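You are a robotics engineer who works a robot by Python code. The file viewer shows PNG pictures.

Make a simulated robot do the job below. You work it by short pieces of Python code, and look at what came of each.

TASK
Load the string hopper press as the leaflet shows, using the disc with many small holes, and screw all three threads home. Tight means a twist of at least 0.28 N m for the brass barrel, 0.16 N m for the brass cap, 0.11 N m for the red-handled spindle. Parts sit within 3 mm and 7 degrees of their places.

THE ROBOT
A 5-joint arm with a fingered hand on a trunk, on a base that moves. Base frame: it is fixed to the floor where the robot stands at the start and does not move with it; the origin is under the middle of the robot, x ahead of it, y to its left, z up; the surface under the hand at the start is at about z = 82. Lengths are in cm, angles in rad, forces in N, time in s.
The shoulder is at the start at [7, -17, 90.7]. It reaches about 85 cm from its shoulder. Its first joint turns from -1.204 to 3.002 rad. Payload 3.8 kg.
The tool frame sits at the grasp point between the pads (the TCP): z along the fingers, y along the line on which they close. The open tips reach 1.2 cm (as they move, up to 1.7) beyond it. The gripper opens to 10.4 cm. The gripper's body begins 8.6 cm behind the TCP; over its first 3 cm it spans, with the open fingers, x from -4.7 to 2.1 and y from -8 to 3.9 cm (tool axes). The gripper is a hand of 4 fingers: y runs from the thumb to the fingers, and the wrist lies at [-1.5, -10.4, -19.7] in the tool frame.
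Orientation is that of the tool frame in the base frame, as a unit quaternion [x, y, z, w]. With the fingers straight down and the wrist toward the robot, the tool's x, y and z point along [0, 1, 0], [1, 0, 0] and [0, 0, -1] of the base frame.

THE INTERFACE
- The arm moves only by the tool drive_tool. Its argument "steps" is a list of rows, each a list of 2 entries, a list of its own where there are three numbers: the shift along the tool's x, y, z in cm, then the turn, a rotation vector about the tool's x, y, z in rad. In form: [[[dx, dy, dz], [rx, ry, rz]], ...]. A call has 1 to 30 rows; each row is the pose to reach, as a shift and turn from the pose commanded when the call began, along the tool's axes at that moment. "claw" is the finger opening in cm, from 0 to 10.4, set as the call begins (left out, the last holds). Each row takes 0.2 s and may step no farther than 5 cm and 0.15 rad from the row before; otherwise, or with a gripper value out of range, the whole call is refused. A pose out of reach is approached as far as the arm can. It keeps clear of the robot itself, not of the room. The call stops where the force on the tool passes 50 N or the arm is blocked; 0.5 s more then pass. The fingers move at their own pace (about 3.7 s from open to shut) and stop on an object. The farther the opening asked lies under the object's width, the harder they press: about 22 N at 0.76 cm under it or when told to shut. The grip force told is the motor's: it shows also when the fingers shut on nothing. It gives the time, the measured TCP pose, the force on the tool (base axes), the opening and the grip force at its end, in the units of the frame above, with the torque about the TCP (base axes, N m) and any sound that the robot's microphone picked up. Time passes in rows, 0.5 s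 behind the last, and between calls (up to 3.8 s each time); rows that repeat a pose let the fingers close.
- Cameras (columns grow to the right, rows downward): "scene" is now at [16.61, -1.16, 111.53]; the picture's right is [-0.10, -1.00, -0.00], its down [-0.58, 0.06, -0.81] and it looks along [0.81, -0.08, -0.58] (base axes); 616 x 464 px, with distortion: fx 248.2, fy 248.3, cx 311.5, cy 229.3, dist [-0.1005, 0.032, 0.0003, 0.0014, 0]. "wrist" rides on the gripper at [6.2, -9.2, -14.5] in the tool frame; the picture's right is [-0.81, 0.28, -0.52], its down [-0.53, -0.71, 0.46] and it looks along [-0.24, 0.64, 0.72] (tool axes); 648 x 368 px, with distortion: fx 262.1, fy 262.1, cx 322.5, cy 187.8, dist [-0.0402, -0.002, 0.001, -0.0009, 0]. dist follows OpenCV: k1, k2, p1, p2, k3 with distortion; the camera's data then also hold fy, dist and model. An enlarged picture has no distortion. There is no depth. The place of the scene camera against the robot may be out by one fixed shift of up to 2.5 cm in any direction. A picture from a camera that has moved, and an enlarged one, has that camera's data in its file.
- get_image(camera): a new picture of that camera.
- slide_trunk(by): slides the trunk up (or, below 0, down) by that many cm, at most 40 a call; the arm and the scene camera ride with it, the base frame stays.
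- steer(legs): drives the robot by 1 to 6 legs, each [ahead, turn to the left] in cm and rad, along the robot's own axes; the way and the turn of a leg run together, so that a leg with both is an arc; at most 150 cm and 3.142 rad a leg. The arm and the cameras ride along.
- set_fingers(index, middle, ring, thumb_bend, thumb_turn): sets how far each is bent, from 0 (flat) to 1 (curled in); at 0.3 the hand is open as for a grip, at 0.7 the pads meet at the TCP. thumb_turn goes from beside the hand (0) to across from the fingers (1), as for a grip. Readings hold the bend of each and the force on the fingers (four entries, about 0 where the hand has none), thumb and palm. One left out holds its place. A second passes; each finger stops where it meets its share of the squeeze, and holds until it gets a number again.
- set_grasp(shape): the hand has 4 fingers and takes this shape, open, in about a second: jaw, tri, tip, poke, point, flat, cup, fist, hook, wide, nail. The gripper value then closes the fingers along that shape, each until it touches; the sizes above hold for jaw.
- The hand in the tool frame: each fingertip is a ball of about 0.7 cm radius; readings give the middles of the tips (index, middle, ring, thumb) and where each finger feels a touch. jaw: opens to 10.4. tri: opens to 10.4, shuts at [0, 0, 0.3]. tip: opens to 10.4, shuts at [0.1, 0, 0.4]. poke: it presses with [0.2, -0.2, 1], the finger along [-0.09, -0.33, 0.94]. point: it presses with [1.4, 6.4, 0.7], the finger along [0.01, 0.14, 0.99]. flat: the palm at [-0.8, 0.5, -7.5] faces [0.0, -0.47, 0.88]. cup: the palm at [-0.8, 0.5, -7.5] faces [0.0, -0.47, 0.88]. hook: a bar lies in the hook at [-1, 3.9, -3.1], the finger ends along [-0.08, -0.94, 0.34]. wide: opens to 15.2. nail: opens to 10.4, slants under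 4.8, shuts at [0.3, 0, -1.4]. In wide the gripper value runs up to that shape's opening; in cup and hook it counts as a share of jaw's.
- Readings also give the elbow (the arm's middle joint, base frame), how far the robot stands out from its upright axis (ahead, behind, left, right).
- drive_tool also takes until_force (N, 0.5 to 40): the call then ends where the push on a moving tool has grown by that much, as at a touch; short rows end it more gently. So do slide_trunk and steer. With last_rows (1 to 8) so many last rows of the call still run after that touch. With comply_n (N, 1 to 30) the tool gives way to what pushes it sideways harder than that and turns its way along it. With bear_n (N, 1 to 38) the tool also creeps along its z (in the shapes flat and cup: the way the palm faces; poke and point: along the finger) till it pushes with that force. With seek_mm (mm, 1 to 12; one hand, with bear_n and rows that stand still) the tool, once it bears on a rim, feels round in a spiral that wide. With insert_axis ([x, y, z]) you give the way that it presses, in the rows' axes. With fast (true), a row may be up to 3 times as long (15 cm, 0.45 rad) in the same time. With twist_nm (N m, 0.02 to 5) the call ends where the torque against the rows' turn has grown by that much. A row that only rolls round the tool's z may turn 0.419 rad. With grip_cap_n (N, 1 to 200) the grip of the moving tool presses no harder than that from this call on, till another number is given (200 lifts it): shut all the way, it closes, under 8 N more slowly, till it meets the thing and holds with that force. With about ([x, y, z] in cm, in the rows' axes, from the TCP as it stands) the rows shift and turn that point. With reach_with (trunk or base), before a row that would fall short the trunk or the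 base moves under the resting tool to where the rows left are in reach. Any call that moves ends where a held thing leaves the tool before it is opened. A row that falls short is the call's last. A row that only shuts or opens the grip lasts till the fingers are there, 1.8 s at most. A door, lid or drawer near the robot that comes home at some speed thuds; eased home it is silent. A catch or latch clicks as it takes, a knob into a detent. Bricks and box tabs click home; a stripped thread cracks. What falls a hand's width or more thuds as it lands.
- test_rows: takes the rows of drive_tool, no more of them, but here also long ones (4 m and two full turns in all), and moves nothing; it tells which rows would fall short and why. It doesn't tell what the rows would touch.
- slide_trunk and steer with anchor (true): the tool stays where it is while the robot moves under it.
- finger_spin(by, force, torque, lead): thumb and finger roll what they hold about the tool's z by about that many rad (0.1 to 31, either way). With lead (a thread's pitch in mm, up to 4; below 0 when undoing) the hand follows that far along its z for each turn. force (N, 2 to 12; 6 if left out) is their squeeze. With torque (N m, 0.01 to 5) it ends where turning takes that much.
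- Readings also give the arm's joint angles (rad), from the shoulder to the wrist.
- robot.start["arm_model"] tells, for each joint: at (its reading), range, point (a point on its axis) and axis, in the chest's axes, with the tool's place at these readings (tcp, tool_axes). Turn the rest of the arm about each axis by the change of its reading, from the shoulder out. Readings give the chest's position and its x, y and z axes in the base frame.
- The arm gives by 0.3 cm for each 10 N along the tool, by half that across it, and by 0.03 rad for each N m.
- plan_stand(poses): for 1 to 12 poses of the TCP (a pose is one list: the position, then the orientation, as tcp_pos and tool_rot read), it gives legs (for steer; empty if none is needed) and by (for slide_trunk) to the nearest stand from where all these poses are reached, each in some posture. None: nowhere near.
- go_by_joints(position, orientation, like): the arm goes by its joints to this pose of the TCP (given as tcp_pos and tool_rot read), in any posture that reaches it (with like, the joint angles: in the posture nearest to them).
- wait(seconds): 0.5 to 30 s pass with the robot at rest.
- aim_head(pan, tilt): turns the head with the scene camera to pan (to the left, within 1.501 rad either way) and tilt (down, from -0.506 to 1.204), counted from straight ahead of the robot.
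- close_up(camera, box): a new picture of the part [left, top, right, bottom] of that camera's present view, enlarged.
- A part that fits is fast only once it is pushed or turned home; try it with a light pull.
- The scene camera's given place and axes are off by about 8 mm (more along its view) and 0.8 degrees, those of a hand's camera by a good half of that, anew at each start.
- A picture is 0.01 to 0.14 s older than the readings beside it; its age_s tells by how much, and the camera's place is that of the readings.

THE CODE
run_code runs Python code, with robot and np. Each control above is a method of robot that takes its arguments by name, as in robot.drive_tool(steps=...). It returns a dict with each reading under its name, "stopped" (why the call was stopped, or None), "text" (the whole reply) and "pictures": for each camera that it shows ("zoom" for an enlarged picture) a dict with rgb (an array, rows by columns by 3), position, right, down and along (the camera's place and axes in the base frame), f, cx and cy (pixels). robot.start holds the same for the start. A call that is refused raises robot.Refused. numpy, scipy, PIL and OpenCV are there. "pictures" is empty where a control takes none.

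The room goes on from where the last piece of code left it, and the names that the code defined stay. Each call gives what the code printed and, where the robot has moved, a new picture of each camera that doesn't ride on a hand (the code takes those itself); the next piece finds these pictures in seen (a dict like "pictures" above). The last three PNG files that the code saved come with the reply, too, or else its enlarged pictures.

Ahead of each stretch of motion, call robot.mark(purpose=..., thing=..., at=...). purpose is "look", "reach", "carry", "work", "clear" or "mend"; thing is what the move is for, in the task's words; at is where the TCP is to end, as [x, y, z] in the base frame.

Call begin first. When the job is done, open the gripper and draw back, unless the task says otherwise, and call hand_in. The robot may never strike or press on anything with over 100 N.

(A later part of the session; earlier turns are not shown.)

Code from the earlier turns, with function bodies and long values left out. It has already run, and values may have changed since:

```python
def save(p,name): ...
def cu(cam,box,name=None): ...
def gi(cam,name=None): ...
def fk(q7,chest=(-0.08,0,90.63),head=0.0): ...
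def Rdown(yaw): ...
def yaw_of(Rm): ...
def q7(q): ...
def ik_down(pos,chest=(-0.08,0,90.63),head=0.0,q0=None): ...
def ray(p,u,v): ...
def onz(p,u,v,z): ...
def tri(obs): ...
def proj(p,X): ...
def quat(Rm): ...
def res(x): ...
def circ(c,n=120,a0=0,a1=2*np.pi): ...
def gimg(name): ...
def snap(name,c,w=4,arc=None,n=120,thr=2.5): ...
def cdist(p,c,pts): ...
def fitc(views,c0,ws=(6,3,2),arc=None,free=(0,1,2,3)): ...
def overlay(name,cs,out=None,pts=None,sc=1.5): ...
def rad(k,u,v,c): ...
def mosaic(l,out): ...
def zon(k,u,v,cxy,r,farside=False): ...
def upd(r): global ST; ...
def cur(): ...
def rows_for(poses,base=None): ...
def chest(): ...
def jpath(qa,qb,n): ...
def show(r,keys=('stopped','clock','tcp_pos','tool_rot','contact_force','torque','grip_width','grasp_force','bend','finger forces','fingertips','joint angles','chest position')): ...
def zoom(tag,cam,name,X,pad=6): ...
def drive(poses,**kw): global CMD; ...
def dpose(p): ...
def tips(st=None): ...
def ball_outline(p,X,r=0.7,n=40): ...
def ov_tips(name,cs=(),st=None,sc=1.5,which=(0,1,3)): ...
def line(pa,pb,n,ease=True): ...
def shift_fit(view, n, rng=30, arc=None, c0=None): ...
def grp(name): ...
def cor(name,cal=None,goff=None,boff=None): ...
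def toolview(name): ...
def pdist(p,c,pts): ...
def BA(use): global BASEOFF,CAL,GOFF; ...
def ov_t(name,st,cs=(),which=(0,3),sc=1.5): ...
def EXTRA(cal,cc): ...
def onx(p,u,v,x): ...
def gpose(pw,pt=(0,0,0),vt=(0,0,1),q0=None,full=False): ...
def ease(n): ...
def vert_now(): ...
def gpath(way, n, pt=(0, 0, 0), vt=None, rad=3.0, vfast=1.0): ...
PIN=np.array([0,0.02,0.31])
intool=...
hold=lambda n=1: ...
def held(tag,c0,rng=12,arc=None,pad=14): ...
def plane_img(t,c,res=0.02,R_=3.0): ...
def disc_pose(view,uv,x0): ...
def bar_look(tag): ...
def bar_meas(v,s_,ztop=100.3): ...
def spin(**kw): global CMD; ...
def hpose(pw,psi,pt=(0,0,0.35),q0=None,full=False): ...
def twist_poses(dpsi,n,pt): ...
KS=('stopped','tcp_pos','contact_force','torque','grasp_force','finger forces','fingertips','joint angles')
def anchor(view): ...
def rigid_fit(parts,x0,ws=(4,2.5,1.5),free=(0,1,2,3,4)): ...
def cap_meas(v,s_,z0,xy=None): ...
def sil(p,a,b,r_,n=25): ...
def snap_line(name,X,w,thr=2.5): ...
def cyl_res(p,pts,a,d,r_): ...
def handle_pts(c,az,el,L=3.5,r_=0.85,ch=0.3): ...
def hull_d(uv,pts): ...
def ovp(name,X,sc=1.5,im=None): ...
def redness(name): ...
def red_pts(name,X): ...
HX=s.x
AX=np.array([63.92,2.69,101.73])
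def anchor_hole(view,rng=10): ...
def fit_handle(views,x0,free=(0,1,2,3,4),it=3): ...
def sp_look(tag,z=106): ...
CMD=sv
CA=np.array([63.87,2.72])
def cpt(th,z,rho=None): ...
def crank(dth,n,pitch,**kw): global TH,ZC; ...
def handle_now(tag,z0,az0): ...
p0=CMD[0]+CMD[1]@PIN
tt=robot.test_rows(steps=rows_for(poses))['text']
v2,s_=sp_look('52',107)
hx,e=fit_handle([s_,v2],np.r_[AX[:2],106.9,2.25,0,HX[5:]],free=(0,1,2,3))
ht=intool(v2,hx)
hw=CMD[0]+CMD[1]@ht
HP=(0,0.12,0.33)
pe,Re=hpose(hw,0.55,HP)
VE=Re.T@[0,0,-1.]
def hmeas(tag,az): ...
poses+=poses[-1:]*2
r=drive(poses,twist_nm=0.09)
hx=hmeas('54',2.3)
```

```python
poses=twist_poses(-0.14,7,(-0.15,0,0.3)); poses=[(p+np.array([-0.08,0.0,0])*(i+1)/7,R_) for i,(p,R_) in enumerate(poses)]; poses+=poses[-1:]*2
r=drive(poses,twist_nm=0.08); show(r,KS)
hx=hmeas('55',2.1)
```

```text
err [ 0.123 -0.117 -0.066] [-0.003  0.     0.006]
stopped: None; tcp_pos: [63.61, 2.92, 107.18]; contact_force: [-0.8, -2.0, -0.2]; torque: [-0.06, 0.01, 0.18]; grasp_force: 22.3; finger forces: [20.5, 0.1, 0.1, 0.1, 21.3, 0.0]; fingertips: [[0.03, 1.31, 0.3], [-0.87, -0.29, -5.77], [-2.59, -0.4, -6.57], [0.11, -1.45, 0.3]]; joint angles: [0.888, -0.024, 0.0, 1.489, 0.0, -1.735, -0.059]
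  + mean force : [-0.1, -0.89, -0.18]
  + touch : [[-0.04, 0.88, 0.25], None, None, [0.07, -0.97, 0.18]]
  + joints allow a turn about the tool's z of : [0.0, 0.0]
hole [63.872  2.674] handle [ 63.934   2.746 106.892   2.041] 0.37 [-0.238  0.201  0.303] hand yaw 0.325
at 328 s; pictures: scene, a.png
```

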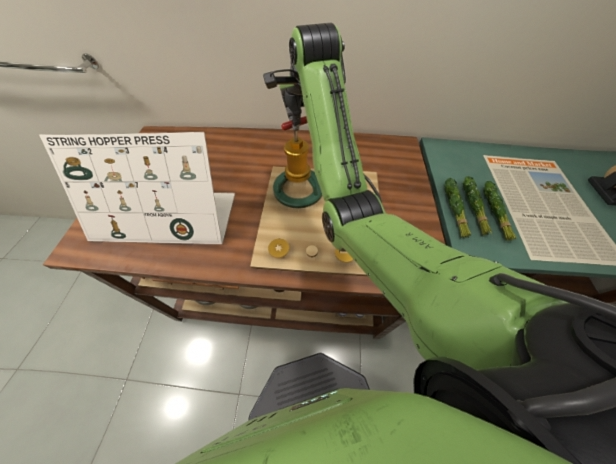

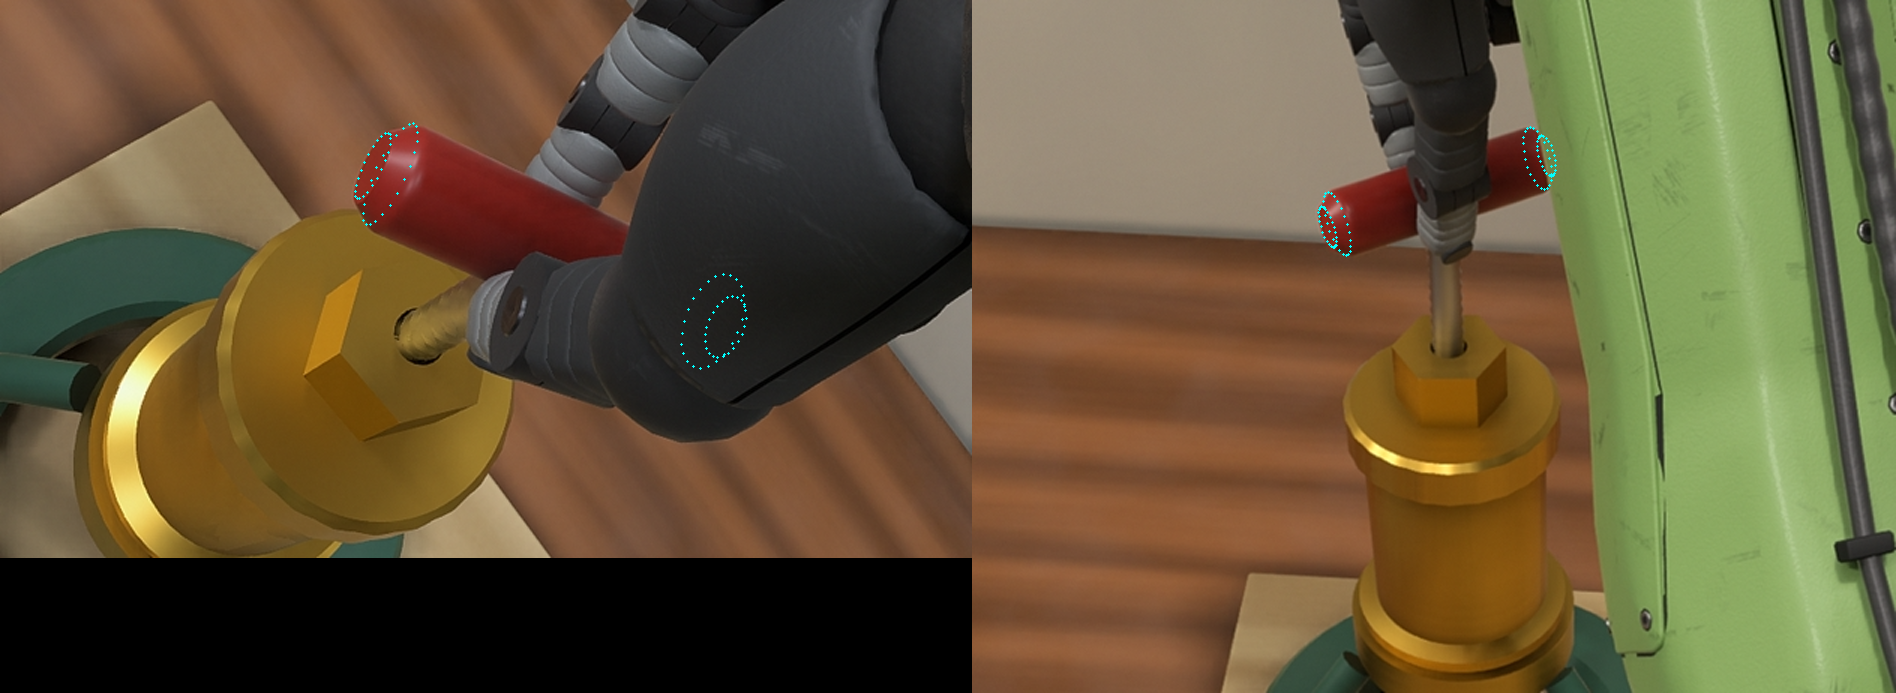

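```python
tq=[]
for i in range(2):
    r=upd(robot.wait(seconds=0.5)); tq.append(r['torque'][2]); show(r,('torque',))
if np.mean(tq)>0.14:
    robot.mark(purpose='clear',thing='red-handled spindle',at=[61,-14,113])
    r=drive(hold(3),claw=6.0); show(r,KS)
    hx=hmeas('56',2.08)
```

```text
torque: [-0.02, 0.01, 0.24]
  + mean force : [-0.43, -1.48, 0.08]
  + touch : [[-0.04, 0.89, 0.27], None, None, [0.11, -0.95, 0.24]]
torque: [-0.03, -0.01, 0.23]
  + mean force : [-0.4, -1.71, -0.13]
  + touch : [[-0.05, 0.93, 0.33], None, None, [0.16, -0.95, 0.23]]
err [ 0.29  -0.286  0.127] [-0.    -0.001 -0.002]
stopped: None; tcp_pos: [63.82, 2.71, 107.35]; contact_force: [-0.4, 0.2, 0.2]; torque: [0.0, -0.02, -0.03]; grasp_force: 0.0; finger forces: [0.0, 0.0, 0.0, 0.0, 0.0, 0.0]; fingertips: [[0.0, 3.64, 0.51], [-0.93, -0.39, -4.64], [-2.54, -0.71, -5.6], [0.03, -3.9, 0.23]]; joint angles: [0.892, -0.023, 0.0, 1.491, 0.0, -1.737, -0.054]
  + mean force : [-0.09, -0.34, -1.14]
  + joints allow a turn about the tool's z of : [0.0, 0.0]
hole [63.891  2.658] handle [ 63.963   2.755 106.873   2.035] 0.39 [-0.161  0.273  0.528] hand yaw 0.319
at 331 s; pictures: scene, a.png
```

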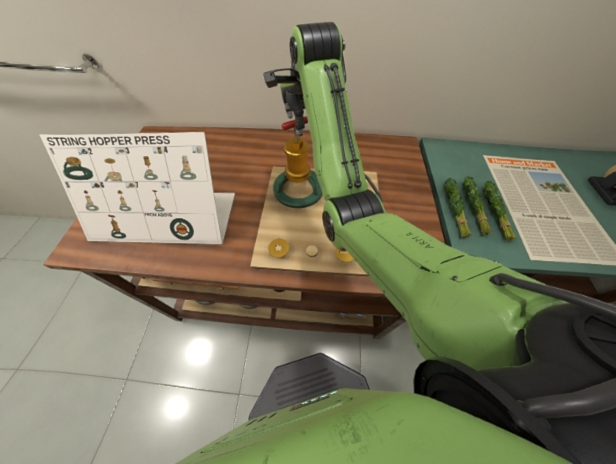

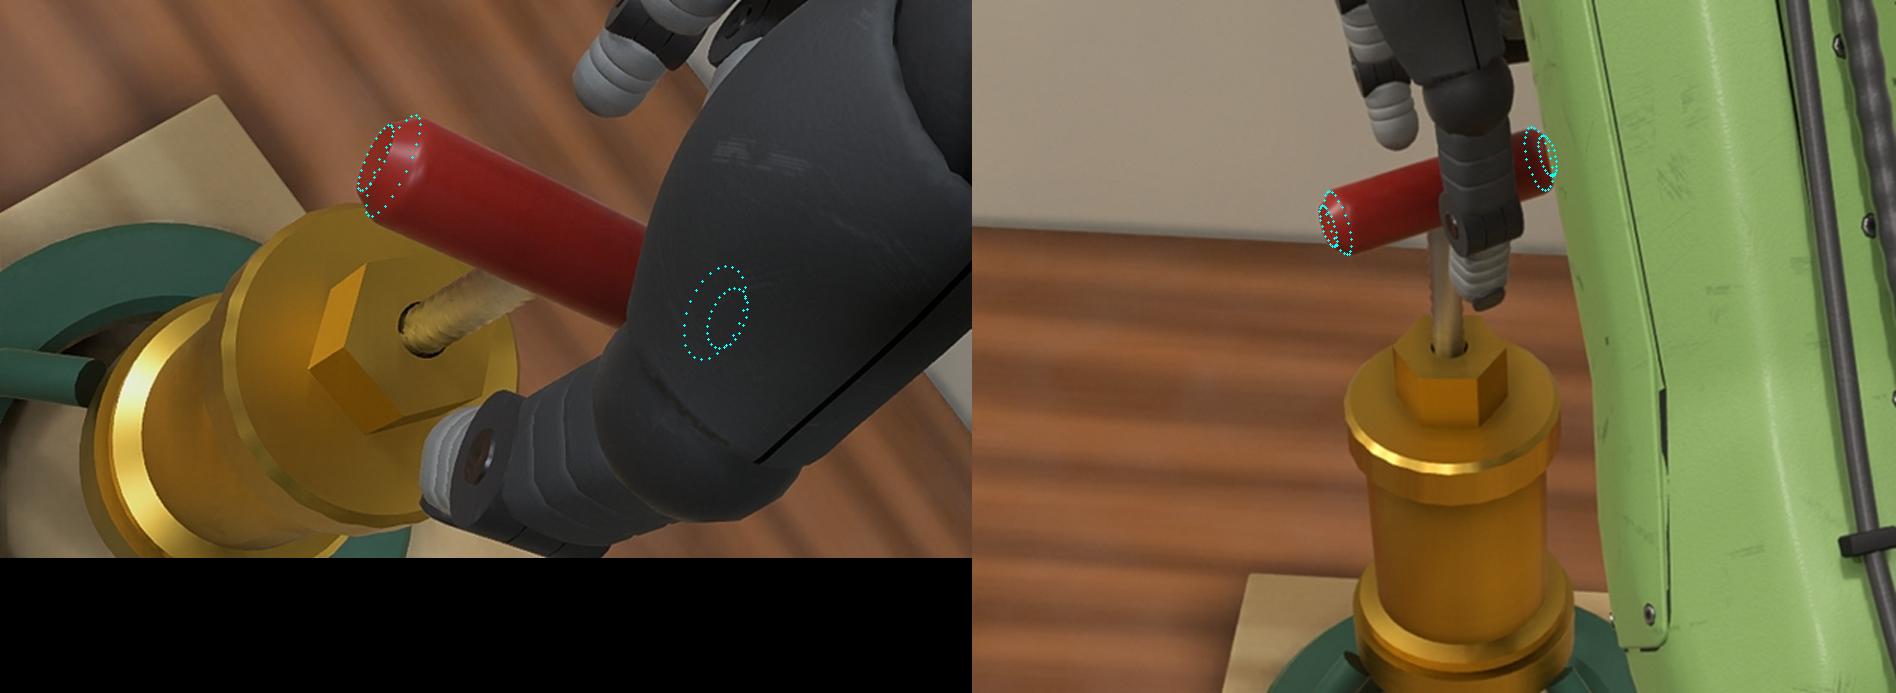

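```python
robot.mark(purpose='clear',thing='string hopper press',at=[62.5,-13,114])
poses=gpath([CMD[0]+[0,0,6.5],[62.5,-13,114]],12,(0,0,0),[0,0,1],rad=3)
tt=robot.test_rows(steps=rows_for(poses))['text']; print(tt)
r=drive(poses,claw=9); show(r,('stopped','tcp_pos','contact_force','grip_width'))
a=zoom('57','scene','all',np.array([[38,16,83],[36,-20,83],[64,3,109],[72,-22,83]])); b=zoom('57','scene','stand',circ([63.8,2.8,96.5,9]))
print(anchor_hole(b,4)); hx,e=fit_handle([b],np.r_[AX[:2],106.9,2.04,0,HX[5:]],free=(1,2,3)); print(hx[:4],e)
mosaic([overlay(a,[]),overlay(b,[])],'a.png')
```

```text
every row is in reach
fingertips at the last pose, as now bent (base frame): [[66.0, -13.7, 113.6], [61.8, -13.8, 118.7], [61.2, -15.3, 119.6], [58.6, -12.3, 113.7]]
err [-0.18 -0.04  0.03] [ 0.003 -0.003 -0.002]
stopped: None; tcp_pos: [62.32, -13.04, 114.03]; contact_force: [1.2, 0.3, -0.5]; grip_width: 9.0
  + joints allow a turn about the tool's z of : [0.0, 0.0]
(array([ 63.863,   2.721, 101.73 ,   0.555]), np.float64(0.1747058199720265))
[ 63.92    2.69  106.935   2.03 ] 0.375820898280395
at 334 s; pictures: scene, a.png
```

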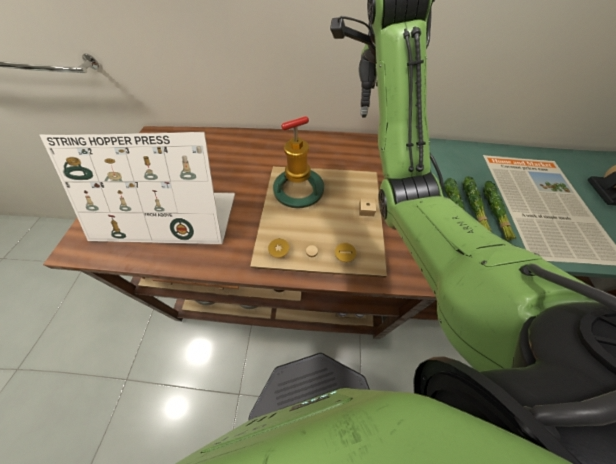

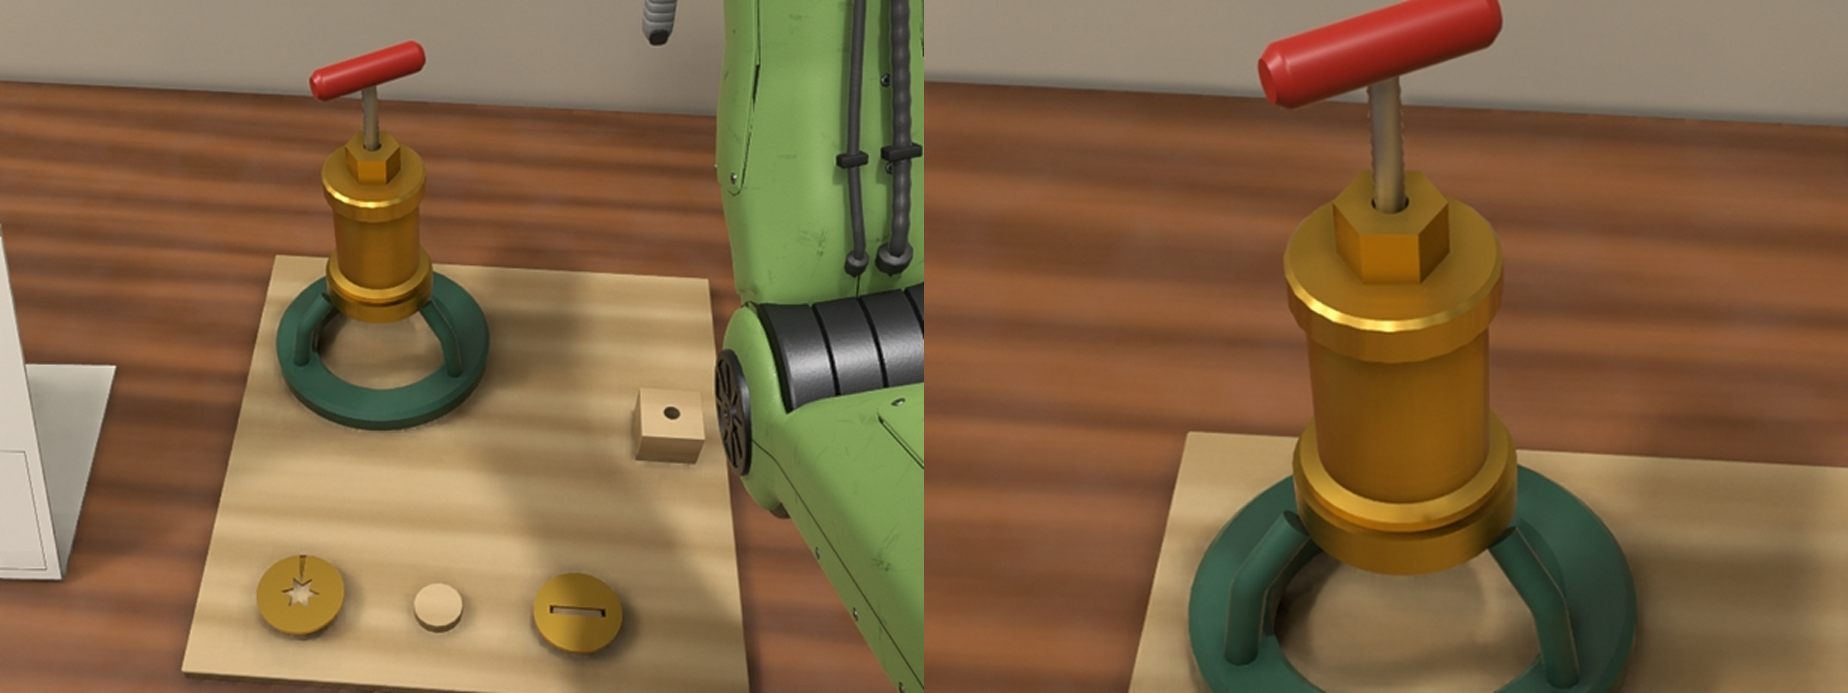

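Request:
hand_in()

```text
Handed in.
```

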